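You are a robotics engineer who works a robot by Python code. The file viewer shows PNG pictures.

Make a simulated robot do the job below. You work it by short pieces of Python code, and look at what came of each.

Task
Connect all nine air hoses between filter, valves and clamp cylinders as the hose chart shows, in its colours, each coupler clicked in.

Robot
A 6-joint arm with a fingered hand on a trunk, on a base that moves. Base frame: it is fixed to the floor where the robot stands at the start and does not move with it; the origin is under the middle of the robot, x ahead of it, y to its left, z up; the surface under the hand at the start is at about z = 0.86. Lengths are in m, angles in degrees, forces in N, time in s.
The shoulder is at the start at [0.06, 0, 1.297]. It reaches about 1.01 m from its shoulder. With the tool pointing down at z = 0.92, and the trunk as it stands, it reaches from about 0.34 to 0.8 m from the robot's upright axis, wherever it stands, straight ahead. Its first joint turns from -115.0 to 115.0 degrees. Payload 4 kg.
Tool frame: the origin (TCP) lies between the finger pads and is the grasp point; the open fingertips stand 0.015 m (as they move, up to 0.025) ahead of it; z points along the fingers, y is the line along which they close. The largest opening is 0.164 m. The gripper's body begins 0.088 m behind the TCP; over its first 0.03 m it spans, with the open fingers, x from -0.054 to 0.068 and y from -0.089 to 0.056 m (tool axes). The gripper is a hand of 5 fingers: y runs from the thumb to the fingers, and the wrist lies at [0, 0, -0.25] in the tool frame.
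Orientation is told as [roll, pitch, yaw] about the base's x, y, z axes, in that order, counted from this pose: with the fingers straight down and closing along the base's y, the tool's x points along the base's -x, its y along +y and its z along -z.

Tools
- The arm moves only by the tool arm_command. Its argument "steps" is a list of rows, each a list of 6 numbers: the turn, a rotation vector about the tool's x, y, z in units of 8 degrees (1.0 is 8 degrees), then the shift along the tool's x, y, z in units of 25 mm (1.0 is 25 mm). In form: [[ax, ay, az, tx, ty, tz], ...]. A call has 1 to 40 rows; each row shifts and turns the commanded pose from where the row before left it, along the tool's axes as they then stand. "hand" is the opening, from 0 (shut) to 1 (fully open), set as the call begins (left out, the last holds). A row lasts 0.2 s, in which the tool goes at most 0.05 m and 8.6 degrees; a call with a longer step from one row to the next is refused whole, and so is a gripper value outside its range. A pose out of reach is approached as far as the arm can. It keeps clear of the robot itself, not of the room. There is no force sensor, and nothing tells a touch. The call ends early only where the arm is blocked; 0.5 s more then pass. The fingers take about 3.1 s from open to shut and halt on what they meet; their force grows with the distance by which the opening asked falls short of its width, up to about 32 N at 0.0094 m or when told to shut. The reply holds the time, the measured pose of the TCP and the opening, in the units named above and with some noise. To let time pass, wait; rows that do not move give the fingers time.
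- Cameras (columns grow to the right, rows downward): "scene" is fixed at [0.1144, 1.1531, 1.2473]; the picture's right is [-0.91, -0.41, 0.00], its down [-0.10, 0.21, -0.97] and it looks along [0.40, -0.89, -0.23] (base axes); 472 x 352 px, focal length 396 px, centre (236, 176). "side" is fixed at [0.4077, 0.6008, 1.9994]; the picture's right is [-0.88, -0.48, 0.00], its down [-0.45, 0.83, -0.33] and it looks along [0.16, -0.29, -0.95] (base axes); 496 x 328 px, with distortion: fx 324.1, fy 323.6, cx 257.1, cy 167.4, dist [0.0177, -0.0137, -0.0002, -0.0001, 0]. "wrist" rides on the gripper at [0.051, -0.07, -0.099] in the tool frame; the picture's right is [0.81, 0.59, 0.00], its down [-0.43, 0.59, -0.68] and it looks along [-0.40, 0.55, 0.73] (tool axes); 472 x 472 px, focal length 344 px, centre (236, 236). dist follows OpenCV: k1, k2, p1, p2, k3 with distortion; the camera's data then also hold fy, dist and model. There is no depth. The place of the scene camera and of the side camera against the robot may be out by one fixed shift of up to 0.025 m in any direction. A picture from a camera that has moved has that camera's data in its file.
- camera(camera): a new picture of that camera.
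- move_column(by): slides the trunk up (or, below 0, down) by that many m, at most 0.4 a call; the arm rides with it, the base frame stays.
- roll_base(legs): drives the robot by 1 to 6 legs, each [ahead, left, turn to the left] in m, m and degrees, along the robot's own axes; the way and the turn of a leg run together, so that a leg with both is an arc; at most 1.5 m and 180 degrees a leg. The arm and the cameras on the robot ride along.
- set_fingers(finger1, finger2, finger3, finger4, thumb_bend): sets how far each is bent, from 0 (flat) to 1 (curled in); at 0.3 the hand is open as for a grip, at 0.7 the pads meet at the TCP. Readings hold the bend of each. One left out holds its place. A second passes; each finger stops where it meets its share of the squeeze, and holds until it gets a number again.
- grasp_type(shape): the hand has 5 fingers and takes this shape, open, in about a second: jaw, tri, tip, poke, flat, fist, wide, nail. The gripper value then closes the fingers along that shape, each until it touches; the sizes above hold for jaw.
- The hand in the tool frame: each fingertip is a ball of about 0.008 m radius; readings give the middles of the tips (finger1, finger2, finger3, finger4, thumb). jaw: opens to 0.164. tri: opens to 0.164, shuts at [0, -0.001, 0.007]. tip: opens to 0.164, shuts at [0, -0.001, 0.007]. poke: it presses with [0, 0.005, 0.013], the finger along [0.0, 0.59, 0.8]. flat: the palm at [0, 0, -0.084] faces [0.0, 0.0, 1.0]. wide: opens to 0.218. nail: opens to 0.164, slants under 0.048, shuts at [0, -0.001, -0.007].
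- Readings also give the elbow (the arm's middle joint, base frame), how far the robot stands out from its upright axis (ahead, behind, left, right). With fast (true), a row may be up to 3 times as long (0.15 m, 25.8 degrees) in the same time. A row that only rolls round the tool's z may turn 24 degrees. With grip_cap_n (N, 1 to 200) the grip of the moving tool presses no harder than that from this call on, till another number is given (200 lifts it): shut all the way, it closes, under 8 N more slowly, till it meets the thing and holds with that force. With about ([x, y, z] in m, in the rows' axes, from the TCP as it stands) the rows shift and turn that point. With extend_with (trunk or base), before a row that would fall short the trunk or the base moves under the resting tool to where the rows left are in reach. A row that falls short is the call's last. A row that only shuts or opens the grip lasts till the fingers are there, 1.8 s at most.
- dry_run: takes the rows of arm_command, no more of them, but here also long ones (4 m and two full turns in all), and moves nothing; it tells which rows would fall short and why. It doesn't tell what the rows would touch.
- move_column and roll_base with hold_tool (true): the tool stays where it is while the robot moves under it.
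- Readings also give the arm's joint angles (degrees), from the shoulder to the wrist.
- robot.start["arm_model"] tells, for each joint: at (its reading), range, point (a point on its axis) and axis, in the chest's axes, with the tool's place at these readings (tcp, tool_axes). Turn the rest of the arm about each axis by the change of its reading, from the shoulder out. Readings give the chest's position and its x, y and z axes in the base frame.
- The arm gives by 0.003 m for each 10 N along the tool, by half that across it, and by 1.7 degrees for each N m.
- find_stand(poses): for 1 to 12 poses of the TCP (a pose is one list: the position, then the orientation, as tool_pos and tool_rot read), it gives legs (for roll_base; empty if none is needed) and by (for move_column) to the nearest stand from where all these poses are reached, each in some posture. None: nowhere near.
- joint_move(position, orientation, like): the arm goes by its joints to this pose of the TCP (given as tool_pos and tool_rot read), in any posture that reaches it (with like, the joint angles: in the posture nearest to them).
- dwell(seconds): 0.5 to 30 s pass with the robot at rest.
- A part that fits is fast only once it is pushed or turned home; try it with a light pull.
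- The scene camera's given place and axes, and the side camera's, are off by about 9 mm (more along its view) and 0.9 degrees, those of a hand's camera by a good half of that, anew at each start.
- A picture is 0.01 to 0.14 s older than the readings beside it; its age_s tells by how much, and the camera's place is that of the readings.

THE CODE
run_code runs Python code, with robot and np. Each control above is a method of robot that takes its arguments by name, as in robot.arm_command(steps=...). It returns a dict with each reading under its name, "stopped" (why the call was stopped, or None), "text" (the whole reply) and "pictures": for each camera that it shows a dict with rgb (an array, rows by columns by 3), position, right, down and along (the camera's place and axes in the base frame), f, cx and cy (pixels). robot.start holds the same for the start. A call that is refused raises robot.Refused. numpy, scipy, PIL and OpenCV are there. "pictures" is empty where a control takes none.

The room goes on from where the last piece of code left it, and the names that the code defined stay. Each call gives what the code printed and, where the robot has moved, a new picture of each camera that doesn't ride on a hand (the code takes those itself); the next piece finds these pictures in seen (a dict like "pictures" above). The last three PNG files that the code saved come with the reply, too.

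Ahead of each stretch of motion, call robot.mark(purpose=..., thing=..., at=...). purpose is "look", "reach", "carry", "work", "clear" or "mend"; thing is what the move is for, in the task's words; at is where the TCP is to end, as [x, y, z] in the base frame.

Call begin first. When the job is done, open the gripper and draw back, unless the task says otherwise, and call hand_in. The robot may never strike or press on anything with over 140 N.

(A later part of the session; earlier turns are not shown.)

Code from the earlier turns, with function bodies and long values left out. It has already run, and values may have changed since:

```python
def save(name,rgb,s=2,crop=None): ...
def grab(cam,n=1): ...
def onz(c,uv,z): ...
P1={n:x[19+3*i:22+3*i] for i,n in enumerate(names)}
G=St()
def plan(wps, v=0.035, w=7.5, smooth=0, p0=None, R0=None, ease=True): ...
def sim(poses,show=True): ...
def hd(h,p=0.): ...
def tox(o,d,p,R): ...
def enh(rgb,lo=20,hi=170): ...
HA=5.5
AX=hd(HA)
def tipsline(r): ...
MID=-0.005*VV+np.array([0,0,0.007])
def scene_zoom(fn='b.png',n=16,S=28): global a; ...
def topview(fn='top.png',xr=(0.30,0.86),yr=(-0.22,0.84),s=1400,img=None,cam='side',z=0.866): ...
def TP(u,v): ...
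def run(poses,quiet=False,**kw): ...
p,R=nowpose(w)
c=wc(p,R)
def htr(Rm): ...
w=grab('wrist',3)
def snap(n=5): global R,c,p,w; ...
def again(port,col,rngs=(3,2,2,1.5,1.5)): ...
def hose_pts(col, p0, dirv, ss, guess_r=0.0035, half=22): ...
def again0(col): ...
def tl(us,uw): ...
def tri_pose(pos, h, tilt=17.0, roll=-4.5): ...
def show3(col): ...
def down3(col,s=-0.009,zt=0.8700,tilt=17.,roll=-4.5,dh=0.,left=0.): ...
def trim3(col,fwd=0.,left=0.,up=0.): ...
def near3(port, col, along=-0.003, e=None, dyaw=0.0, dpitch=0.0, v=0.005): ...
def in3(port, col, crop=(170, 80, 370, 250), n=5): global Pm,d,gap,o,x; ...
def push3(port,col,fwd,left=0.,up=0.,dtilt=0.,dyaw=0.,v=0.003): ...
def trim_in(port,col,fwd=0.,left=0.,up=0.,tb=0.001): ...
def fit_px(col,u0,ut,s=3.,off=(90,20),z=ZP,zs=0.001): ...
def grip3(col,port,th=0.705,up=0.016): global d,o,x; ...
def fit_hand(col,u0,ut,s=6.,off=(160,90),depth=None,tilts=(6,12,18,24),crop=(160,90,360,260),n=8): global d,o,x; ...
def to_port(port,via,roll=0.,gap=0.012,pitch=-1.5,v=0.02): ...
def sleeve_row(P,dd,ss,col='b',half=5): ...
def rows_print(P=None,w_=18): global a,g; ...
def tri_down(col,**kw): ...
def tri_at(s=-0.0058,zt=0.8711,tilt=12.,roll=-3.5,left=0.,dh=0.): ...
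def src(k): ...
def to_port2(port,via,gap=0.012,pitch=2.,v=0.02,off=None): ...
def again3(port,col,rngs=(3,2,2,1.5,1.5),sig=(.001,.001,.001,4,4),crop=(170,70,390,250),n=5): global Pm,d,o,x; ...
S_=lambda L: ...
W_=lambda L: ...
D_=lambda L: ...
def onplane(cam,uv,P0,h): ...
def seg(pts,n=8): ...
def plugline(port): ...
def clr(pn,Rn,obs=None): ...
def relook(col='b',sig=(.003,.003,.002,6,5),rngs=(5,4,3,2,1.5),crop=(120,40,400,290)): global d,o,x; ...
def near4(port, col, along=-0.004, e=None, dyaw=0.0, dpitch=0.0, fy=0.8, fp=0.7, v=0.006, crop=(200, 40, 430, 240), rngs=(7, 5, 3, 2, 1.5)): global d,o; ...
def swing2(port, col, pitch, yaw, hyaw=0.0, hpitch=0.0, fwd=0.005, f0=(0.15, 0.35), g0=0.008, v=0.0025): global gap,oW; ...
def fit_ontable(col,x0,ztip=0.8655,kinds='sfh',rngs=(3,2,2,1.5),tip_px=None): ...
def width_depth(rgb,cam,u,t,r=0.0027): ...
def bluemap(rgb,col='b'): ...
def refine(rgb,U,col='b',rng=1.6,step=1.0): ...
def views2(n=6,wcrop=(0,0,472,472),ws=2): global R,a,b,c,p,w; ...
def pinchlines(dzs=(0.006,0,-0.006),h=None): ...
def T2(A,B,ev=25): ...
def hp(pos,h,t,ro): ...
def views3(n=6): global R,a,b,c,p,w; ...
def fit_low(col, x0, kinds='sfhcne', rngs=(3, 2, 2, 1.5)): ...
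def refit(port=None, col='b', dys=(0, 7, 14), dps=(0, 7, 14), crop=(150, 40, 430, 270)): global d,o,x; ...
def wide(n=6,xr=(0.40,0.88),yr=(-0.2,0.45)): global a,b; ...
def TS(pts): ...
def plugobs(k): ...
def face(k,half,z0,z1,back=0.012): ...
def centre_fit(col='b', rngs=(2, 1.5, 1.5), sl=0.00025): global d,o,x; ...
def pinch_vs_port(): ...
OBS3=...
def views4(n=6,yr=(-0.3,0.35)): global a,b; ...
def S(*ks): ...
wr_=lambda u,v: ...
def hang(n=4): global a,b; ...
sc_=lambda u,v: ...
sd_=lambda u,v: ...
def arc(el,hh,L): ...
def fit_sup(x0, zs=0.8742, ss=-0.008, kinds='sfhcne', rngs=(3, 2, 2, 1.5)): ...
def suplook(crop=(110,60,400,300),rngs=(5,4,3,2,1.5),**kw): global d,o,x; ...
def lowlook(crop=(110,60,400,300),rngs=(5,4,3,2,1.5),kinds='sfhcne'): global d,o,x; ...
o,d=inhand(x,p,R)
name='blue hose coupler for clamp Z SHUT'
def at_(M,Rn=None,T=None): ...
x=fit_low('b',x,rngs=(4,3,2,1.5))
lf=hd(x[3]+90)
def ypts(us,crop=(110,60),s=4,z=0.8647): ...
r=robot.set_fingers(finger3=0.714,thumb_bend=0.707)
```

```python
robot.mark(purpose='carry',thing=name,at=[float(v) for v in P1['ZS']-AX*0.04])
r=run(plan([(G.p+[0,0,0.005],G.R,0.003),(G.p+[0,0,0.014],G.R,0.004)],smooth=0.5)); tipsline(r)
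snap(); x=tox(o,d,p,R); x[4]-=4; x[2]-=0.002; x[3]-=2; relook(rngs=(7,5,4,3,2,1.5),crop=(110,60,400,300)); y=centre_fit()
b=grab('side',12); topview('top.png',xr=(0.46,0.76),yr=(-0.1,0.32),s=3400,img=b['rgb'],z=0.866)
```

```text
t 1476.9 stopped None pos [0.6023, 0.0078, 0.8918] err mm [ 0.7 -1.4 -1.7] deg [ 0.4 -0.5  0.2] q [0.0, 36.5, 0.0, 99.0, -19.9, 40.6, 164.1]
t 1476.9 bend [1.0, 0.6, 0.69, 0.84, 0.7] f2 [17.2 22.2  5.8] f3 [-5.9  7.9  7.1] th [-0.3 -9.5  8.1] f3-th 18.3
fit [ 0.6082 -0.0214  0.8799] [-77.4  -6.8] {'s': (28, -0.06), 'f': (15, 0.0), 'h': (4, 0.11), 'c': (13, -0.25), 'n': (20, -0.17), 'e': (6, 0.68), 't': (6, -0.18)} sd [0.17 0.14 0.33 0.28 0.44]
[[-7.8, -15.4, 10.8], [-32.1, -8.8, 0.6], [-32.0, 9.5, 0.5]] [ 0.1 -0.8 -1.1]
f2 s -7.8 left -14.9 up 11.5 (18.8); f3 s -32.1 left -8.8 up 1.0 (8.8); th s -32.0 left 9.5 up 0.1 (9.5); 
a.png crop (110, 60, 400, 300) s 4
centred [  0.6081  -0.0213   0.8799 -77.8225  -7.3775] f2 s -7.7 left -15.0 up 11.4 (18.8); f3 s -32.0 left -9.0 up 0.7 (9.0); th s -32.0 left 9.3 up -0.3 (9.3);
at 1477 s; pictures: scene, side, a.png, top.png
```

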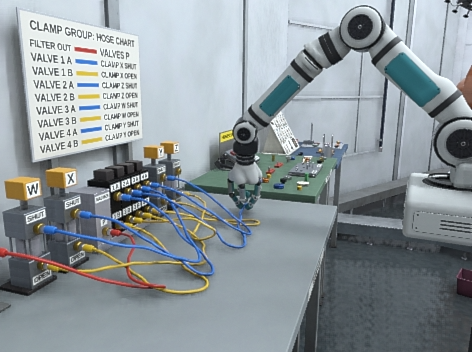

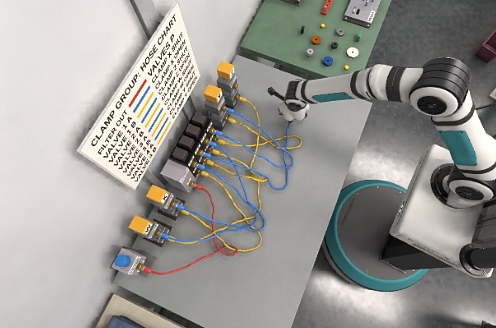

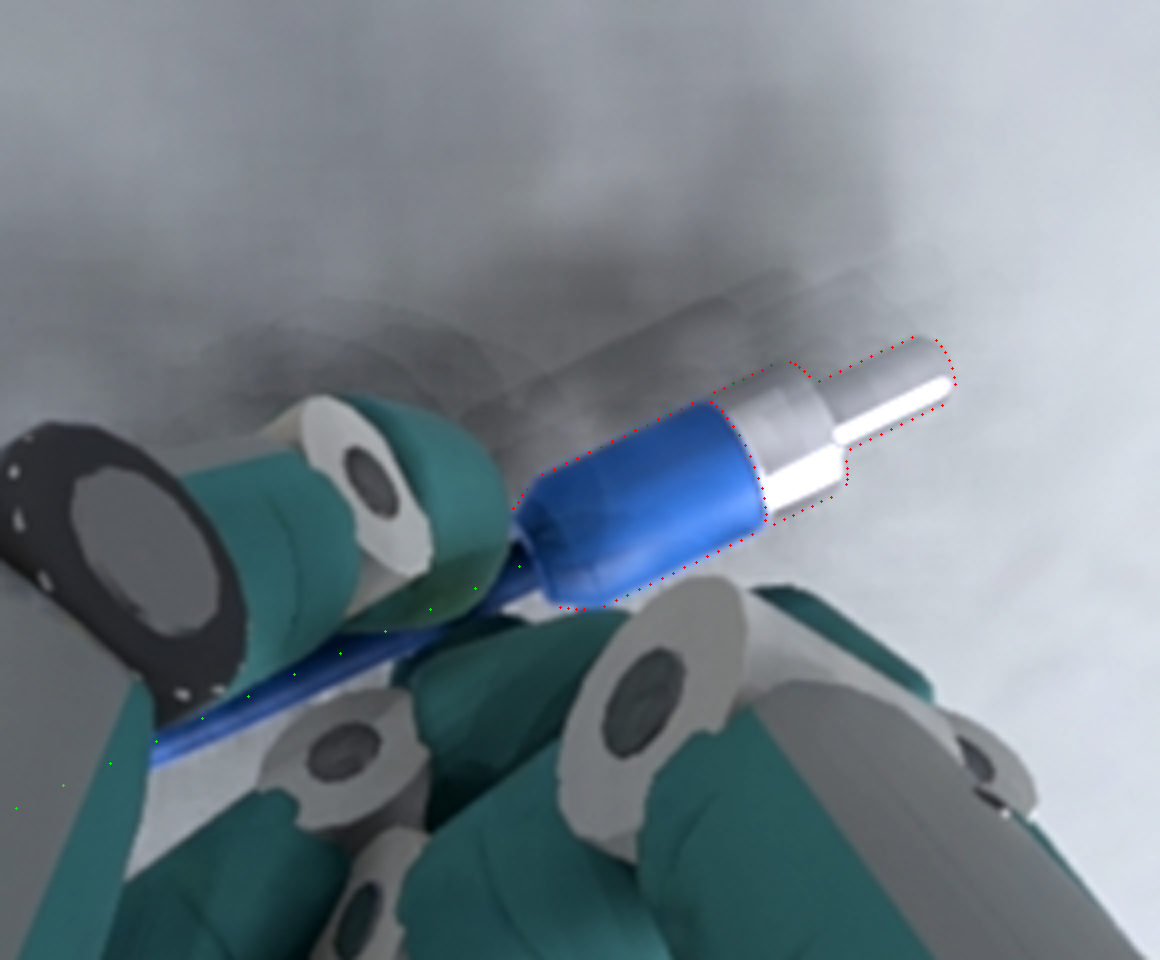

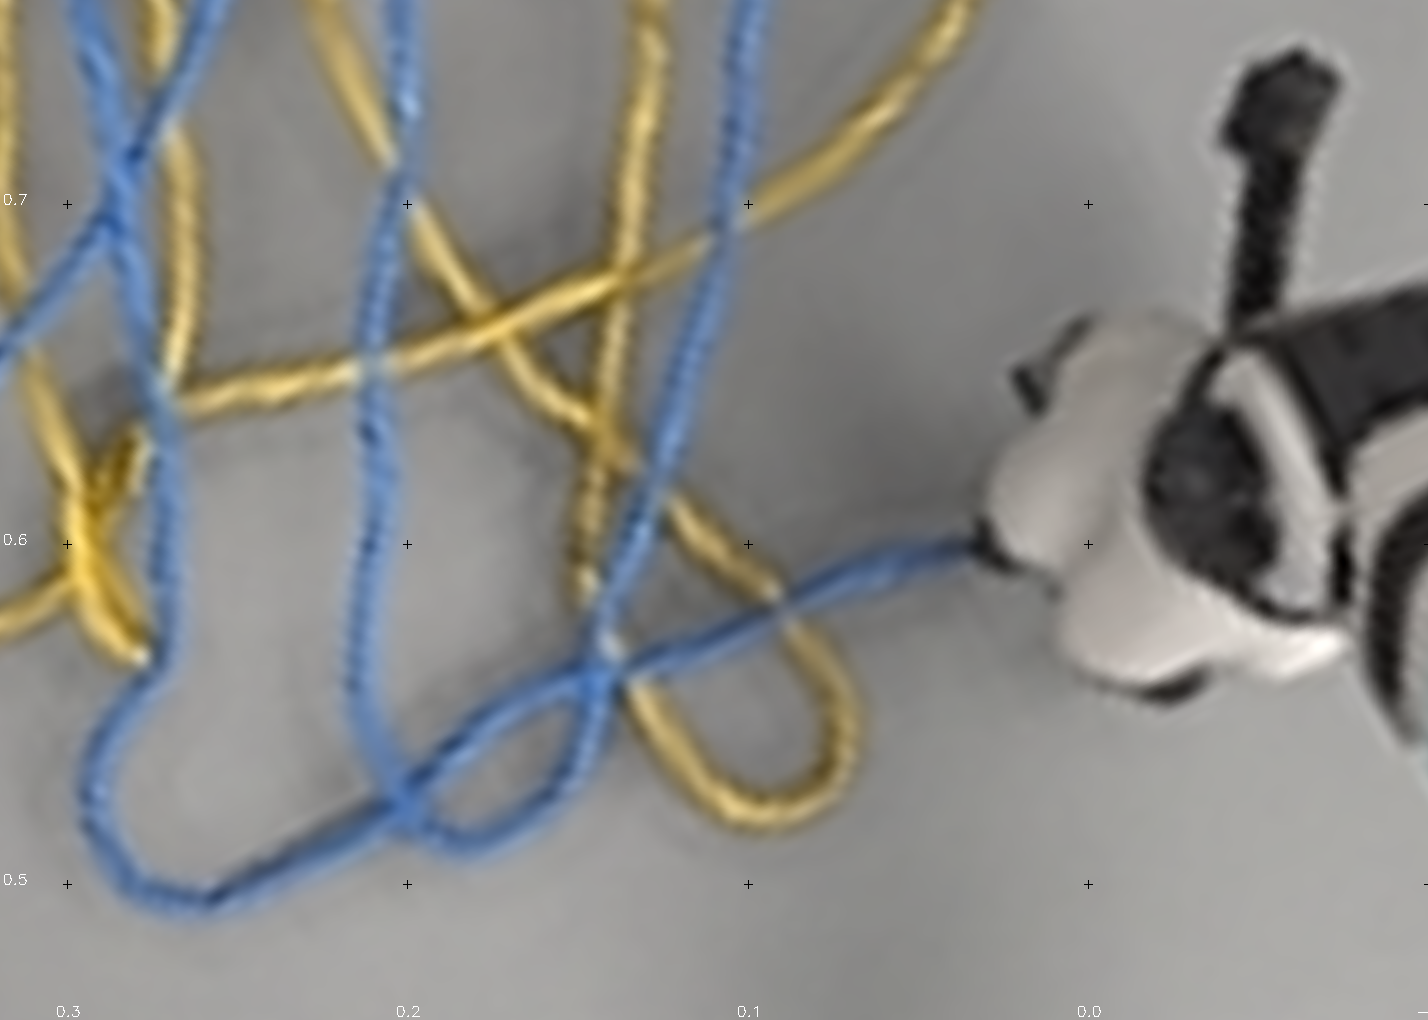

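```python
HYS=np.array([P1['YS']-AX*s_+[0,0.25*max(0,s_-0.04)**2/0.1*0.3,-2.2*max(0,s_-0.04)**2] for s_ in np.arange(0.03,0.2,0.005)])
OBS7={'YSplug':plugobs('YS'),'YShose':(HYS,0.0027),'Yface':face('YS',0.025,0.87,1.11),'Zface':face('ZS',0.025,0.87,1.11),'ZO':plugobs('ZO'),'YC':OBS3['YC']}
ps=plan([(*hp((0.606,0.006,0.905),-73,15,2),0.010),hp((0.632,0.002,0.945),-58,17,2),hp((0.675,0.012,0.975),-30,18,2),hp((0.712,0.032,0.983),0,18,2)],v=0.018,w=5,smooth=1.5); Q,e=sim(ps)
print([min(clr(*a_,OBS7).items(),key=lambda kv:kv[1][0])[1][0] for a_ in ps])
r=run(ps); tipsline(r); refit(dys=(-14,-7,0),dps=(0,8,16)); y=centre_fit(); wide()
```

```text
rows 19 min [ -0.  32.   0.  83. -21.  39.  66.] max [  4.  37.   0.  99.   4.  42. 164.] end [ 4. 37.  0. 83.  4. 42. 66.] err 0.0 maxstep 6.7
[69, 72, 75, 77, 80, 82, 82, 81, 81, 79, 78, 77, 74, 72, 70, 69, 67, 67, 66]
t 1481.0 stopped None pos [0.7119, 0.0296, 0.9897] err mm [-0.9 -2.  -0.9] deg [ 0.5 -0.3  0.1] q [4.2, 36.2, 0.0, 84.1, 5.5, 41.6, 64.6]
t 1481.0 bend [1.0, 0.6, 0.69, 0.84, 0.7] f2 [17.2 22.2  5.8] f3 [-5.9  7.9  7.1] th [-0.3 -9.5  8.1] f3-th 18.3
[(48, -8, 10), (48, -8, 10), (48, -8, 10), (48, -8, 10), (48, -8, 10)]
fit [0.7446 0.0227 0.9807] [-8.4 10. ] {'s': (15, 0.18), 'f': (15, -0.13), 'h': (4, -0.29), 'c': (14, -0.15), 'n': (16, 0.08), 'e': (10, 0.16), 't': (7, -0.09)} sd [0.17 0.27 0.4  0.28 0.53]
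inhand [23.9 16.4 18.4] tilt 7.9 yaw -26.0 cost 46.6 tips [[-5.2, -9.2, 11.2], [-31.8, -6.0, 6.5], [-34.2, 12.1, 6.7]]
a.png crop (150, 40, 430, 270) s 6
f2 s -5.2 left -8.4 up 11.8 (14.5); f3 s -31.8 left -5.5 up 6.9 (8.8); th s -34.2 left 12.6 up 5.9 (13.9); 
centred [ 0.7434  0.0245  0.9835 -9.7207  7.1873] f2 s -4.3 left -10.4 up 8.7 (13.6); f3 s -30.7 left -8.2 up 2.6 (8.6); th s -33.6 left 9.8 up 1.6 (10.0);
at 1481 s; pictures: scene, side, a.png, b.png, top.png
```

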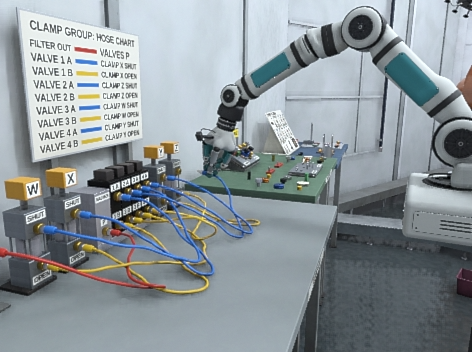

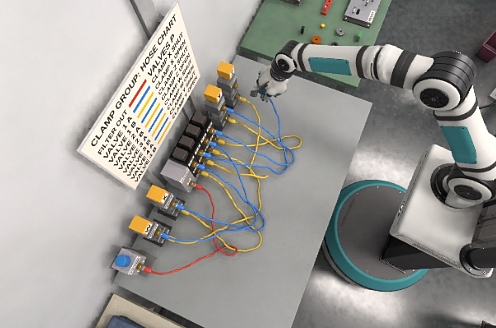

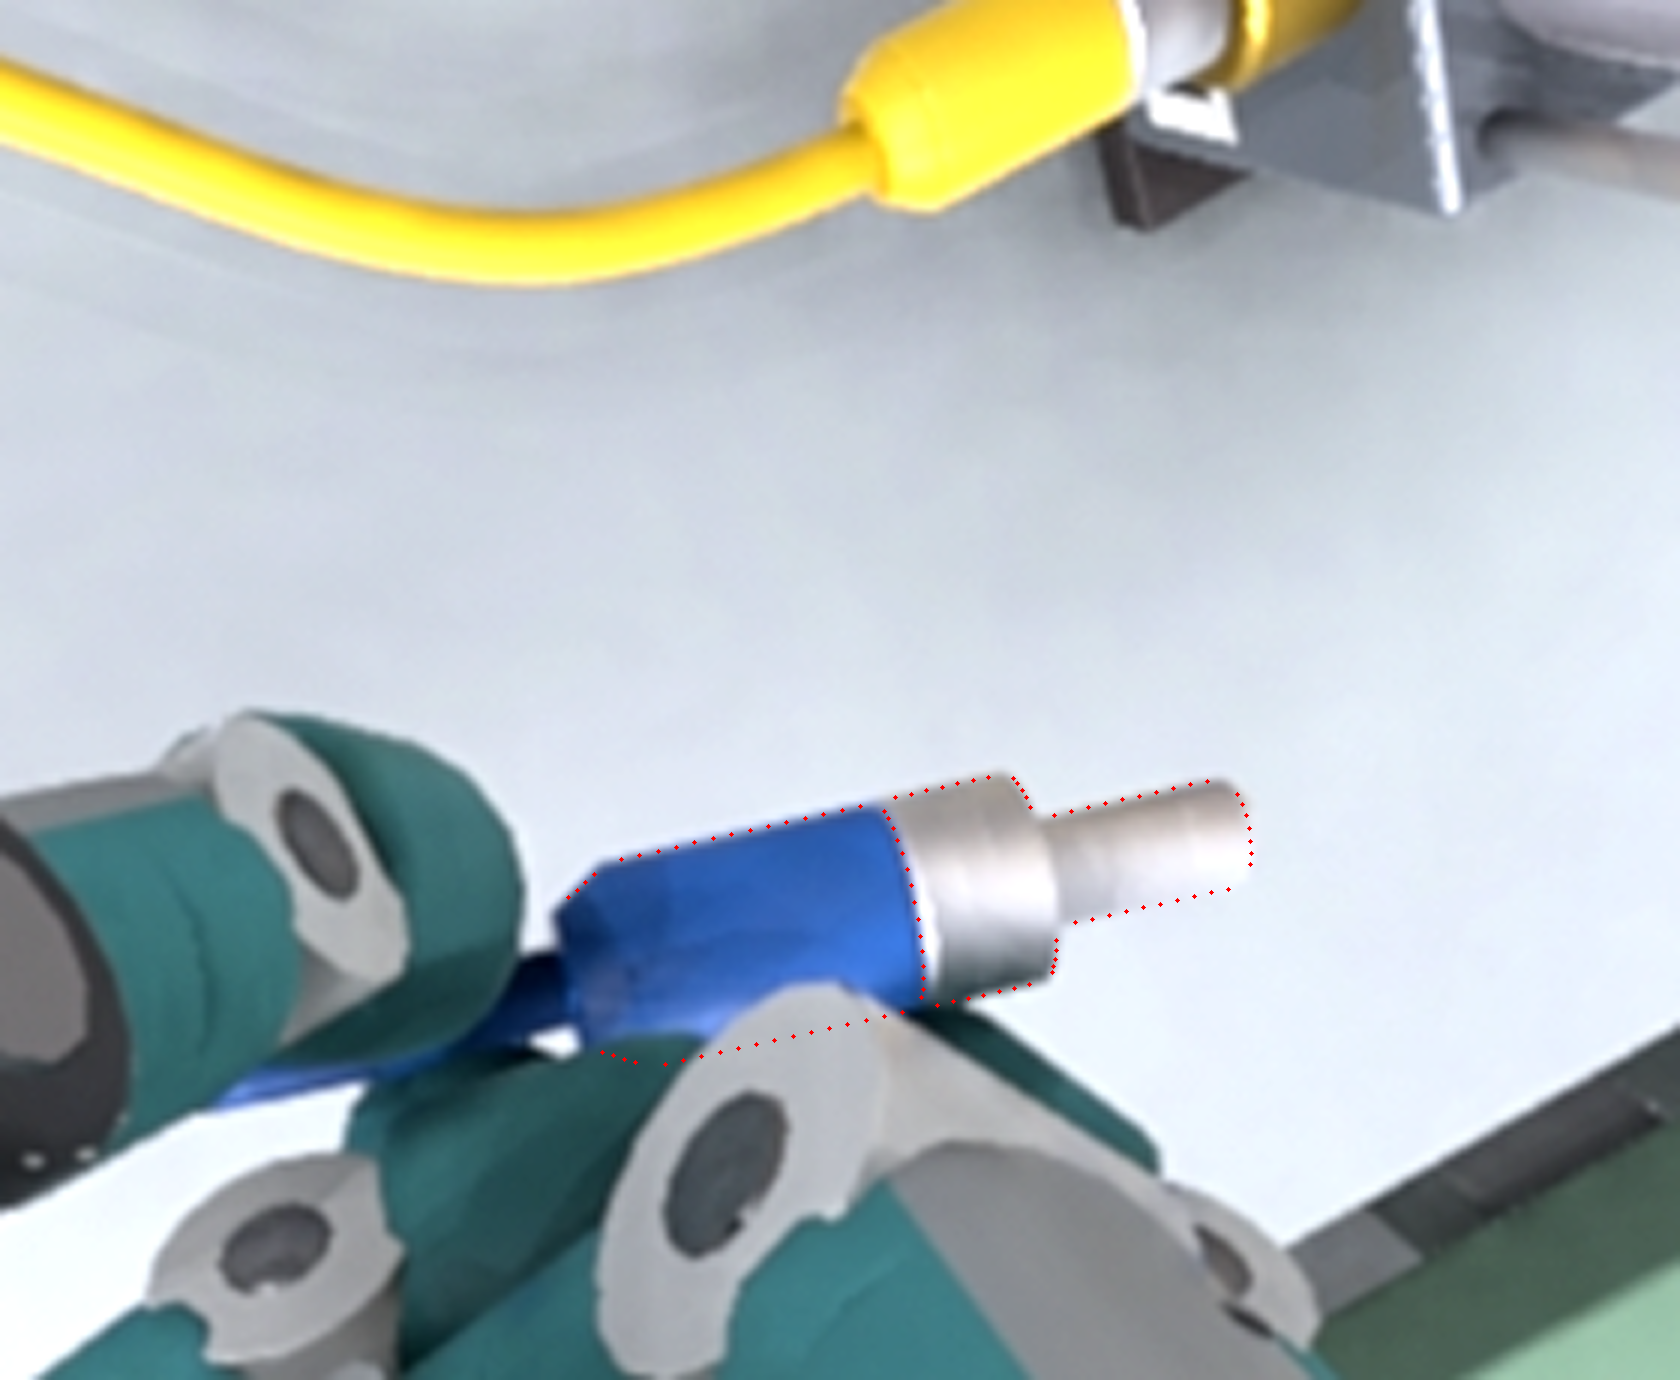

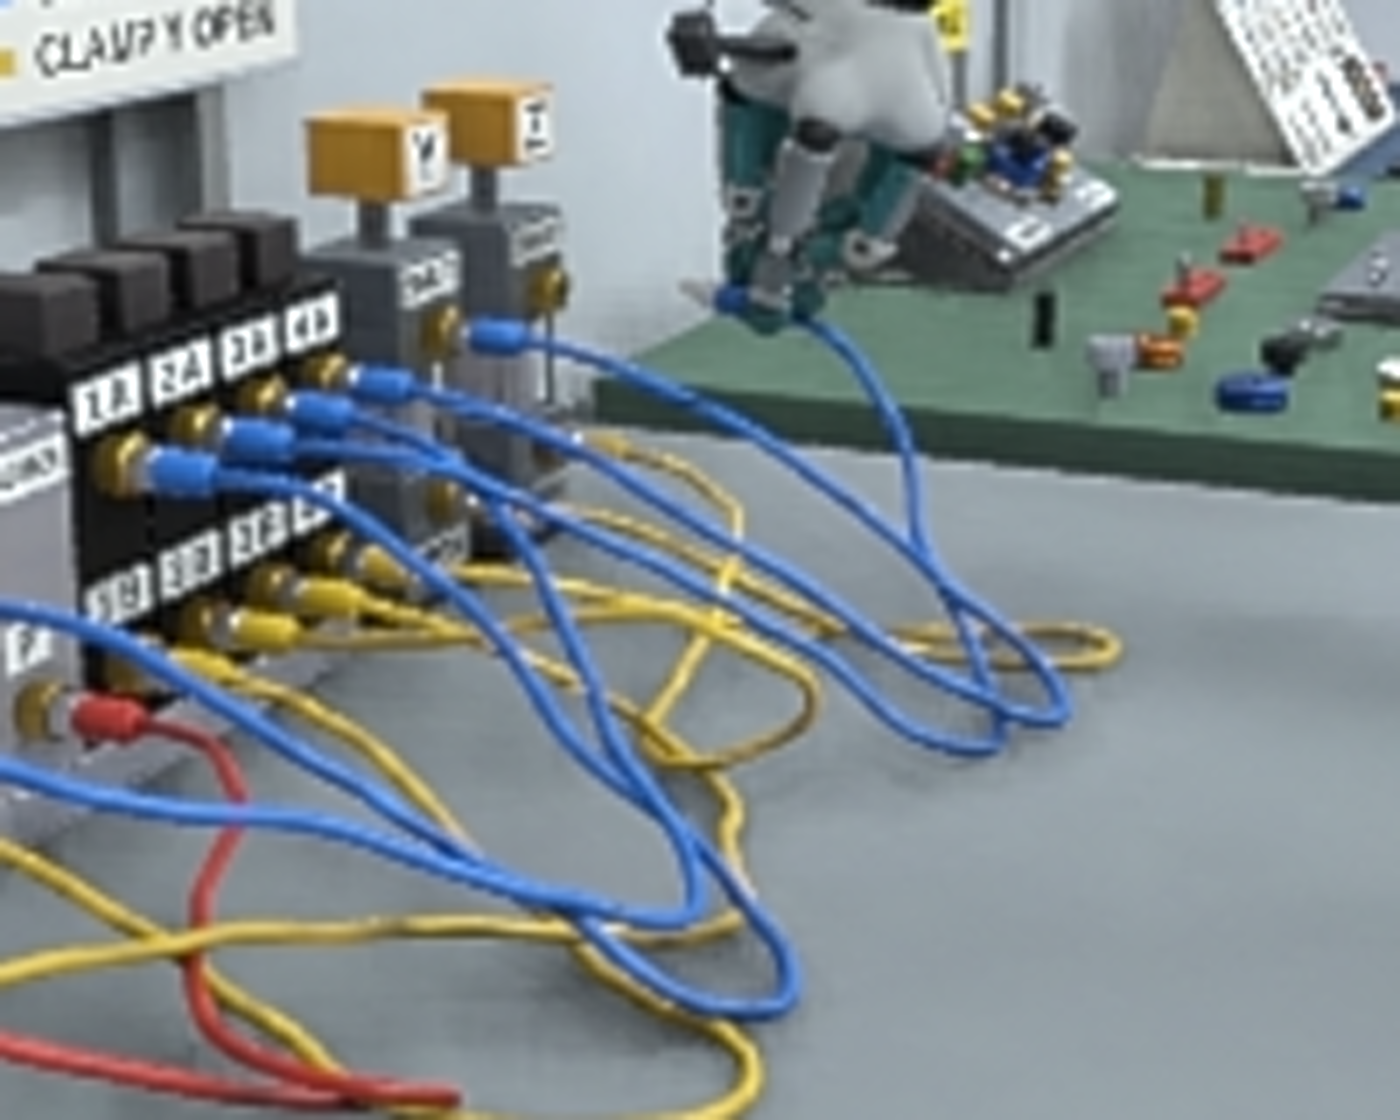

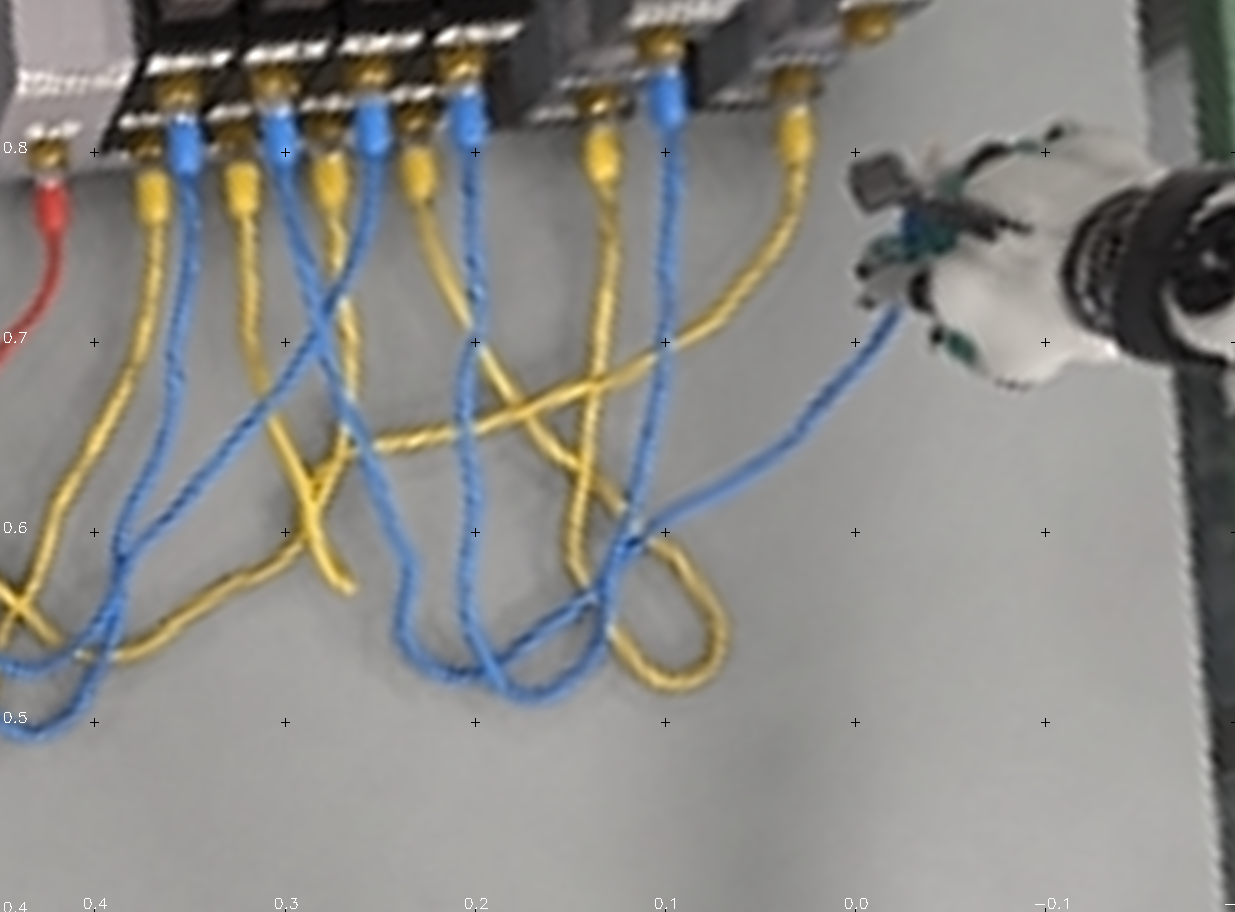

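```python
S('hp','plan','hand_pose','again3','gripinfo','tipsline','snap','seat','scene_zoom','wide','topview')
print(G.p,htr(G.R),G.last['fingertips'])
print({k:v for k,v in G.last.items() if k not in ('pictures','text')})
```

```text
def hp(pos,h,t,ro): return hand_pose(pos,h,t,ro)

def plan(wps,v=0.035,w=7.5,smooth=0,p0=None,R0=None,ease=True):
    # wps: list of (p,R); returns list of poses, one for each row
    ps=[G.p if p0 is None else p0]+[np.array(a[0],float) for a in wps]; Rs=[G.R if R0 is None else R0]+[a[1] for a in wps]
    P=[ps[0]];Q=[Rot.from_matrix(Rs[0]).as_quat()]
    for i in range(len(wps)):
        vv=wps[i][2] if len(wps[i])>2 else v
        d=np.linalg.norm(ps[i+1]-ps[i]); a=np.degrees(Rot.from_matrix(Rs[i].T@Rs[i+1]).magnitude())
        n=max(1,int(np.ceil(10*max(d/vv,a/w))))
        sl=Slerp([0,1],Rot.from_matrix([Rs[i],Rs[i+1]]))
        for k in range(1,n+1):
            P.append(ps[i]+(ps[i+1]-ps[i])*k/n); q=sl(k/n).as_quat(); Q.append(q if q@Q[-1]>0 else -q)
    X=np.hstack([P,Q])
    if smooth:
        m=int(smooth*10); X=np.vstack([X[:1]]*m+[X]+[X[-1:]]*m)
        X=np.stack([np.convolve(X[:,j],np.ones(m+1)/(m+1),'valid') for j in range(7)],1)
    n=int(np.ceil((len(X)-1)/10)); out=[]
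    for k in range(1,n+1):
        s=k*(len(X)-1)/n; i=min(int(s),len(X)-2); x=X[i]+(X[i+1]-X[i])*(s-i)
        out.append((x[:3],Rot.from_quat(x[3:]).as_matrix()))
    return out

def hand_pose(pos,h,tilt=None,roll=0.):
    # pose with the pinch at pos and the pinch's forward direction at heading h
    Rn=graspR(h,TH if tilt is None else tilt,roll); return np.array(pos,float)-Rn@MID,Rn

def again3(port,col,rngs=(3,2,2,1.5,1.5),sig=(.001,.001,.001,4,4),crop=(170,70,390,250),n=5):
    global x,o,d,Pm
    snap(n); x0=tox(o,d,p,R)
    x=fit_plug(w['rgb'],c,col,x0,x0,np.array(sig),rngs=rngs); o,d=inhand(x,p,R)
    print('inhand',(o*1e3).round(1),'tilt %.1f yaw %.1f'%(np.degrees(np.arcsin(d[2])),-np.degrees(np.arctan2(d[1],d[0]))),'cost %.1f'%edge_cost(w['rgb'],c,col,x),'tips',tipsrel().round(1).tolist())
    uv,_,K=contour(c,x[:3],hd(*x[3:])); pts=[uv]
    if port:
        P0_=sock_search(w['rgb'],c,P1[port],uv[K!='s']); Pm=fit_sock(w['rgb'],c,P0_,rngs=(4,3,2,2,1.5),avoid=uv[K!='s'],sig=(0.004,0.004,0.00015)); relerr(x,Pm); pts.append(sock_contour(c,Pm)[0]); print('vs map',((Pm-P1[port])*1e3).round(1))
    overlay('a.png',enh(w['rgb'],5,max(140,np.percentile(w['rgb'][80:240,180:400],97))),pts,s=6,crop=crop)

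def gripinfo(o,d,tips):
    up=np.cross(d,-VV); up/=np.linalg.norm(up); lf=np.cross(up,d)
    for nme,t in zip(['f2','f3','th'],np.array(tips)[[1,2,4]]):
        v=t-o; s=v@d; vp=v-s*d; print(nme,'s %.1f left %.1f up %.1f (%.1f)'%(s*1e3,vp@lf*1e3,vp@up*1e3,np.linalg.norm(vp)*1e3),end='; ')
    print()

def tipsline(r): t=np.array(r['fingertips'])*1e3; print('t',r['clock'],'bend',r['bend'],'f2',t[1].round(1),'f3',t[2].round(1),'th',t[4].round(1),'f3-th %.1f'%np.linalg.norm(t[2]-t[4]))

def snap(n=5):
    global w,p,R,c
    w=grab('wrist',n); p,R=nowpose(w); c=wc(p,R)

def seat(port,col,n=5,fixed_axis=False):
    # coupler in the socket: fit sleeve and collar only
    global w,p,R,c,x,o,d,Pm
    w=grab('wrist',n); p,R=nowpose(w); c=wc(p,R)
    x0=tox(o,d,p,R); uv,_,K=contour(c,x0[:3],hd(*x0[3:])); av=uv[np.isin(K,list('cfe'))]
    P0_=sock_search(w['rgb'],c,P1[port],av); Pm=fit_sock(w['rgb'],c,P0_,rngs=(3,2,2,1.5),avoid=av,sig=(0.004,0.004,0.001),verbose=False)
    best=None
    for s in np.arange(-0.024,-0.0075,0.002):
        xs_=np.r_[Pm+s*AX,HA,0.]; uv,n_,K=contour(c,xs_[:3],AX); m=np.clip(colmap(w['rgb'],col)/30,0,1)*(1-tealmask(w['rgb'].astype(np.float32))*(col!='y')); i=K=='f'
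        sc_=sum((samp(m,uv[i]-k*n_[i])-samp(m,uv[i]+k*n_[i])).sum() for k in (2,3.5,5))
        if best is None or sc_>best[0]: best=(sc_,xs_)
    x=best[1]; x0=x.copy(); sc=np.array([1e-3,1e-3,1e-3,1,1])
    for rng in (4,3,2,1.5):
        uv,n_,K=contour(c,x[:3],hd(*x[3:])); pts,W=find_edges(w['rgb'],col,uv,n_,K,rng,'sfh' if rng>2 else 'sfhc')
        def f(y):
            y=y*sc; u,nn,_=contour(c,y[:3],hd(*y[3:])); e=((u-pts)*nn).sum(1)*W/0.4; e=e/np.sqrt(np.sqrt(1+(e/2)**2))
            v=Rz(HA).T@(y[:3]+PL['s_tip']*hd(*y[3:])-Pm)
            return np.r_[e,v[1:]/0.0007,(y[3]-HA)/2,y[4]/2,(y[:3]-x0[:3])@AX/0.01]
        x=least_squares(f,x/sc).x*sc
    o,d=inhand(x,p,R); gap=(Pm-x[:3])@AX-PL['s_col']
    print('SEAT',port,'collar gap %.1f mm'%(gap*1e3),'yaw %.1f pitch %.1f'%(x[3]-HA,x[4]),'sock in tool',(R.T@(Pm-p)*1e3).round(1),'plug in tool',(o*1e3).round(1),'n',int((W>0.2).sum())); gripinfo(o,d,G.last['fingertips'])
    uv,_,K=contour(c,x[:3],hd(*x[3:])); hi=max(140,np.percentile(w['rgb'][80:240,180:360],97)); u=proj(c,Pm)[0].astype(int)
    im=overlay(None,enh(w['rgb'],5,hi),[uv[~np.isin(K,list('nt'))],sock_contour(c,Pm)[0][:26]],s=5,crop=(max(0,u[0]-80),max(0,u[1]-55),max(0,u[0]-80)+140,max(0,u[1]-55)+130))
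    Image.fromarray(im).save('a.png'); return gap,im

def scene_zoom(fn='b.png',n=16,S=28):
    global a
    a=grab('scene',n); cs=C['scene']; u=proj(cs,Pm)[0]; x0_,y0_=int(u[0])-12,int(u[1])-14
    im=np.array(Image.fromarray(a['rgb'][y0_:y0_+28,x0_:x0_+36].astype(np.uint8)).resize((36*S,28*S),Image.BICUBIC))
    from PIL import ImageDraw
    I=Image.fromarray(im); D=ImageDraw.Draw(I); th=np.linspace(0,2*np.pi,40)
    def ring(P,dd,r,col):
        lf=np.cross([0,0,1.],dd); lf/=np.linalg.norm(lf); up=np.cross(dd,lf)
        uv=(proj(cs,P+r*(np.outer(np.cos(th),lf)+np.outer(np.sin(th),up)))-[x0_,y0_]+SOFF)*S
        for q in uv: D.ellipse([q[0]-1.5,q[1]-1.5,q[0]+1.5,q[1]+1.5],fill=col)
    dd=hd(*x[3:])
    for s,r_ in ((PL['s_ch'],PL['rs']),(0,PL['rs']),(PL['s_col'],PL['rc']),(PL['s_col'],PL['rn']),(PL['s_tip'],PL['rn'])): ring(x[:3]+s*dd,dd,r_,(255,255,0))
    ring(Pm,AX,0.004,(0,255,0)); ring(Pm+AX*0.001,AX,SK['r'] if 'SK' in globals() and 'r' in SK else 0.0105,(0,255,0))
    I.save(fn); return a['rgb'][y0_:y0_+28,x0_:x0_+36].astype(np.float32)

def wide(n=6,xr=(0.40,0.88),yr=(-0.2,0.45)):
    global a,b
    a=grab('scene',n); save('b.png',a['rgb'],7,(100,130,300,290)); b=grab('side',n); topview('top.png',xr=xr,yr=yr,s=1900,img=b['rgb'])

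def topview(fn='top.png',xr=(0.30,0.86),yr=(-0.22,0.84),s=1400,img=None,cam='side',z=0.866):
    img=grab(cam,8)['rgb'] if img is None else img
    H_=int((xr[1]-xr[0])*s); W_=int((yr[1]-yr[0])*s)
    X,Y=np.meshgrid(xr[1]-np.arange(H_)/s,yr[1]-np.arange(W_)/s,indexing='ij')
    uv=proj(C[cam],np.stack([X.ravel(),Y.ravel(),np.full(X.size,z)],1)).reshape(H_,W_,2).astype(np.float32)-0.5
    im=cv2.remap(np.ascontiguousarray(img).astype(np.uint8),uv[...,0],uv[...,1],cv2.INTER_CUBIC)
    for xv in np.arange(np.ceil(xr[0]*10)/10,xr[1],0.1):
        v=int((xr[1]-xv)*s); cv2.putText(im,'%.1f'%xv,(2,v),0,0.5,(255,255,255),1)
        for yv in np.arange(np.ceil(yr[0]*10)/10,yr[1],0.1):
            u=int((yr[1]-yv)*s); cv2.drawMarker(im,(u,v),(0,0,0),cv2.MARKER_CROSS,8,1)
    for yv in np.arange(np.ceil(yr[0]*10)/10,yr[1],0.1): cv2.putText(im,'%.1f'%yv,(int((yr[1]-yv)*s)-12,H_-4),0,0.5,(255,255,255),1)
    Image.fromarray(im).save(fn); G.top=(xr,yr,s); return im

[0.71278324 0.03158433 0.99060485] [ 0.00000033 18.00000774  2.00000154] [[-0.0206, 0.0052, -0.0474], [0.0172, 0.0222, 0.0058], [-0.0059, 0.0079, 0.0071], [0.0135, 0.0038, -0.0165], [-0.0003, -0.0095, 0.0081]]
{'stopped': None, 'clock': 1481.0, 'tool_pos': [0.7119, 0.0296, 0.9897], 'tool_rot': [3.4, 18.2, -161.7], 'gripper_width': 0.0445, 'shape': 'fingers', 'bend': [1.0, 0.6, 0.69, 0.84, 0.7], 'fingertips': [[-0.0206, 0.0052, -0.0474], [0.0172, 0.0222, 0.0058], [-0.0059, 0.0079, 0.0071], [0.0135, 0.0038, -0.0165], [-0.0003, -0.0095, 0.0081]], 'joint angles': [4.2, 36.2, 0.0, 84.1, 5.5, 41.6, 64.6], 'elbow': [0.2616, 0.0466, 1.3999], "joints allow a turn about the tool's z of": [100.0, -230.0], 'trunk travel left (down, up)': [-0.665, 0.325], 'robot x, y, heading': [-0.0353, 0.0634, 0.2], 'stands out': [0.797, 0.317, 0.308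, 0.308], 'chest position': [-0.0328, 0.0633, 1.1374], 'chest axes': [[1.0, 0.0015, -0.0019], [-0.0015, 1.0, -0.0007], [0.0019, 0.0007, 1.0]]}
at 1481 s; pictures: none, as the robot has not moved
```

```python
snap(); wide(); save('a.png',enh(w['rgb'],5,200),2)
print(x,o,d,P1['ZS'],AX,HA,MID)
print(OBS7.keys())
for back in (0.074,0.06,0.045):
    for h_,t_ in ((14,13),(10,13),(6,21)):
        print(back,h_,t_,clr(*hp(P1['ZS']-AX*back,h_,t_,2),OBS7))
```

```text
[ 0.74460064  0.02273361  0.98074652 -8.35894953  9.98569501] [0.02388733 0.01640703 0.01836447] [0.89025892 0.43430222 0.13718836] [0.81595829 0.05322164 0.98488342] [0.9953962  0.09584575 0.        ] 5.5 [-0.0029 -0.0011  0.007 ]
dict_keys(['YSplug', 'YShose', 'Yface', 'Zface', 'ZO', 'YC'])
0.074 14 13 {'YSplug': (74, 'th'), 'YShose': (58, 'th'), 'Yface': (67, 'f1'), 'Zface': (31, 'f2'), 'ZO': (66, 'f2'), 'YC': (68, 'th')}
0.074 10 13 {'YSplug': (72, 'th'), 'YShose': (56, 'th'), 'Yface': (66, 'f1'), 'Zface': (34, 'f2'), 'ZO': (66, 'f2'), 'YC': (68, 'th')}
0.074 6 21 {'YSplug': (71, 'th'), 'YShose': (54, 'th'), 'Yface': (73, 'f1'), 'Zface': (45, 'f2'), 'ZO': (70, 'f2'), 'YC': (67, 'th')}
0.06 14 13 {'YSplug': (66, 'th'), 'YShose': (56, 'th'), 'Yface': (56, 'f1'), 'Zface': (17, 'f2'), 'ZO': (63, 'f2'), 'YC': (66, 'th')}
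0.06 10 13 {'YSplug': (64, 'th'), 'YShose': (55, 'th'), 'Yface': (56, 'f1'), 'Zface': (21, 'f2'), 'ZO': (64, 'f2'), 'YC': (66, 'th')}
0.06 6 21 {'YSplug': (62, 'th'), 'YShose': (52, 'th'), 'Yface': (62, 'f1'), 'Zface': (32, 'f2'), 'ZO': (65, 'f3'), 'YC': (65, 'th')}
0.045 14 13 {'YSplug': (58, 'th'), 'YShose': (55, 'th'), 'Yface': (46, 'f1'), 'Zface': (4, 'f2'), 'ZO': (60, 'f3'), 'YC': (64, 'f3')}
0.045 10 13 {'YSplug': (56, 'th'), 'YShose': (53, 'th'), 'Yface': (41, 'cam'), 'Zface': (7, 'f2'), 'ZO': (60, 'f3'), 'YC': (65, 'f3')}
0.045 6 21 {'YSplug': (55, 'th'), 'YShose': (50, 'th'), 'Yface': (52, 'f1'), 'Zface': (17, 'f2'), 'ZO': (60, 'f3'), 'YC': (64, 'f3')}
at 1481 s; pictures: b.png, top.png, a.png
```

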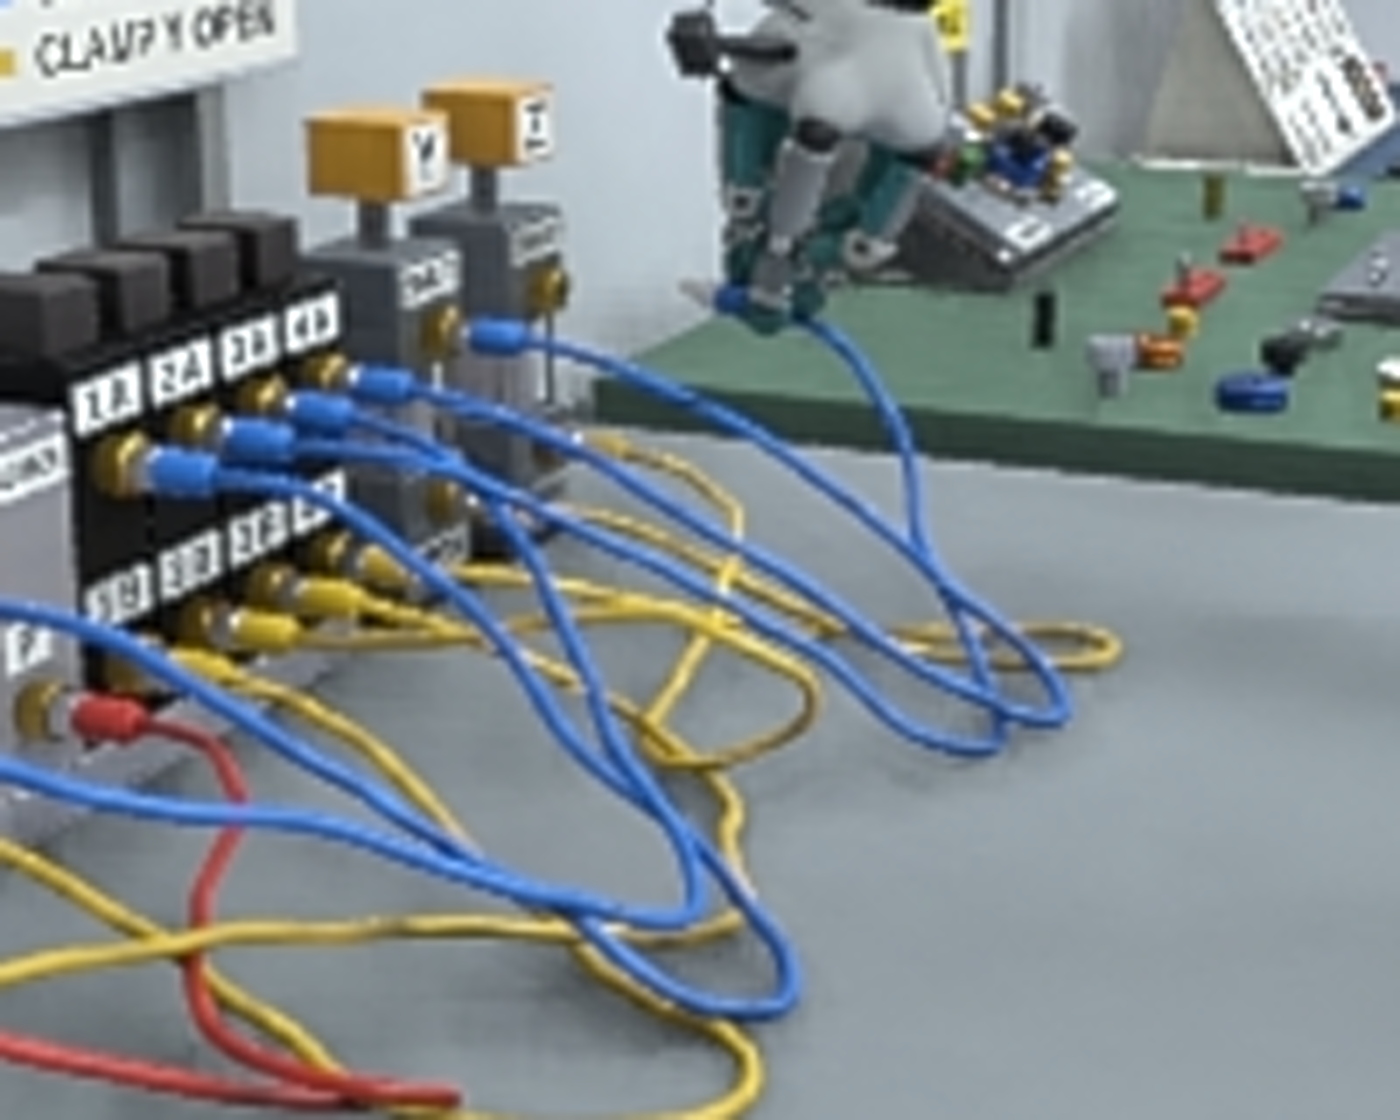

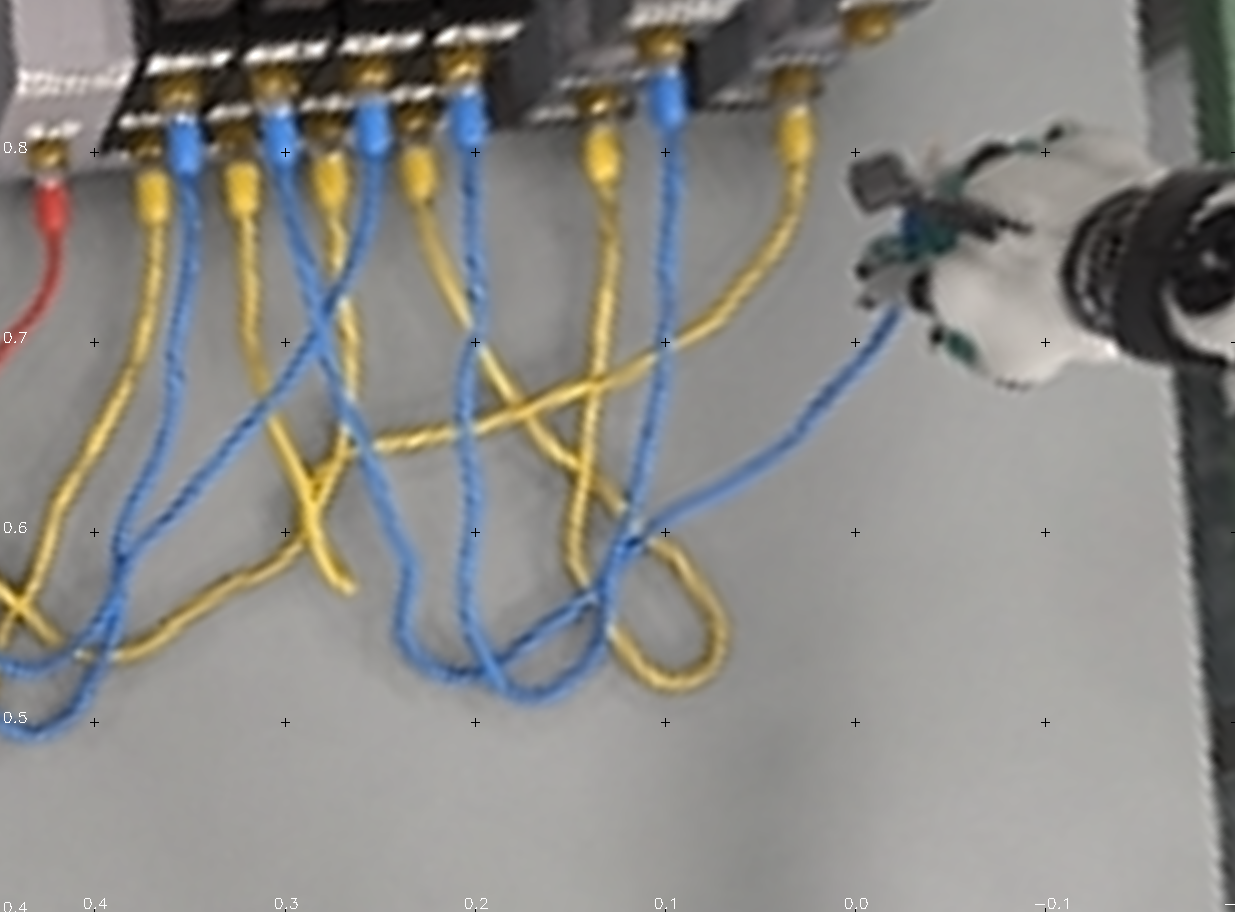

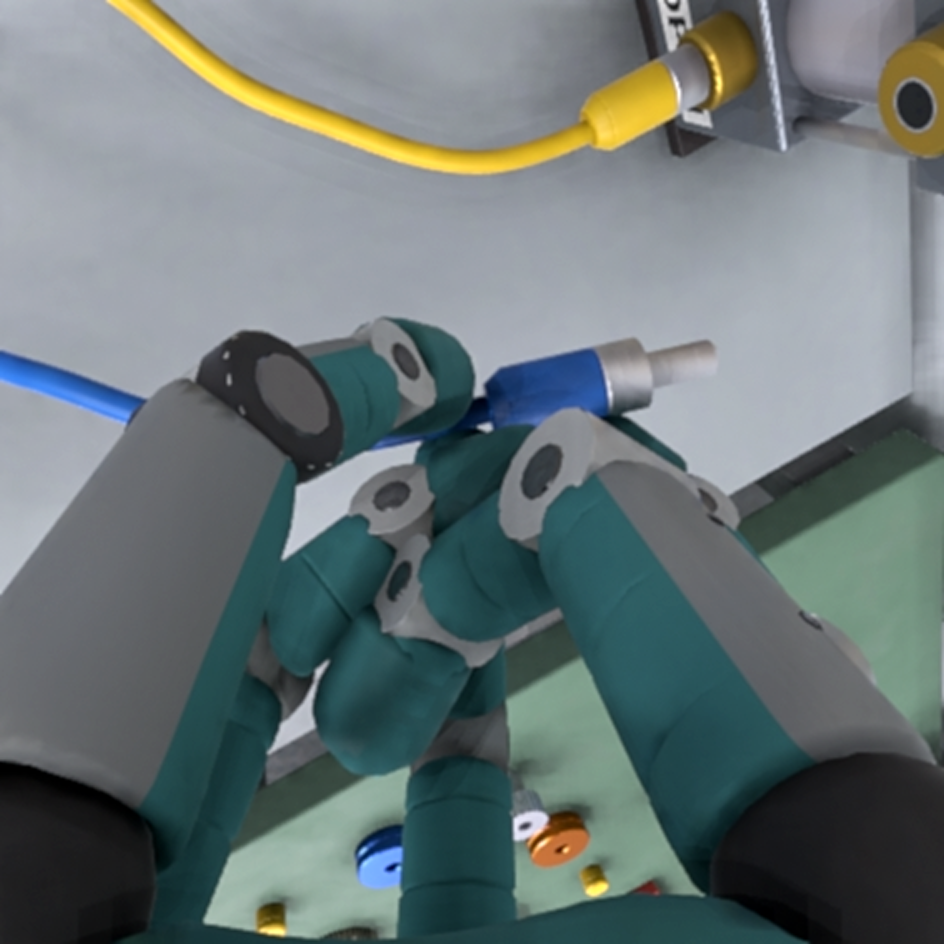

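```python
tgt=P1['ZS']-AX*0.074+[0,0,0.002]
pn,Rn=hp(tgt,13,13,2)
robot.mark(purpose='carry',thing=name,at=[float(v) for v in pn])
r=run(plan([(pn,Rn)],v=0.008,w=3,smooth=1.0)); tipsline(r)
refit('ZS',dys=(-7,0,7),dps=(-5,0,6)); print(x); scene_zoom()
```

```text
t 1482.6 stopped None pos [0.7441, 0.0458, 0.9939] err mm [ 0.3 -0.3 -0.5] deg [ 0.1 -0.2 -0.3] q [3.5, 44.9, 0.0, 67.9, 7.0, 55.1, 52.6]
t 1482.6 bend [1.0, 0.6, 0.69, 0.84, 0.7] f2 [17.2 22.2  5.8] f3 [-5.9  7.9  7.1] th [-0.3 -9.5  8.1] f3-th 18.3
[(46, 5, 5), (46, 5, 5), (46, 5, 5), (47, 5, 5), (47, 5, 5)]
fit [0.776  0.0447 0.982 ] [4.7 4.7] {'s': (15, 0.12), 'f': (15, -0.06), 'h': (4, -0.22), 'c': (14, -0.17), 'n': (20, -0.09), 'e': (10, 0.05), 't': (6, 0.08)} sd [0.19 0.23 0.4  0.27 0.51]
inhand [23.9 16.2 18.2] tilt 8.1 yaw -26.0 cost 46.0 tips [[-5.1, -9.1, 11.2], [-31.7, -6.1, 6.3], [-34.2, 12.1, 6.2]]
sock [0.8151 0.0508 0.9848] d [ 0.   0.  -0.1] {'o': (12, 0.12), 'r': (14, 0.41), 'd': (24, 0.13)} sd [0.1  0.08 0.12]
tip-sock along,left,up mm [-15.7  -2.7  -0.8] yaw -0.8 pitch 4.7
vs map [-0.8 -2.5 -0.1]
a.png crop (150, 40, 430, 270) s 6
f2 s -5.1 left -8.6 up 11.7 (14.5); f3 s -31.7 left -5.7 up 6.6 (8.8); th s -34.2 left 12.4 up 5.6 (13.6); 
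[0.77602932 0.04467972 0.98204762 4.6529795  4.73791296]
at 1483 s; pictures: scene, side, a.png, b.png
```

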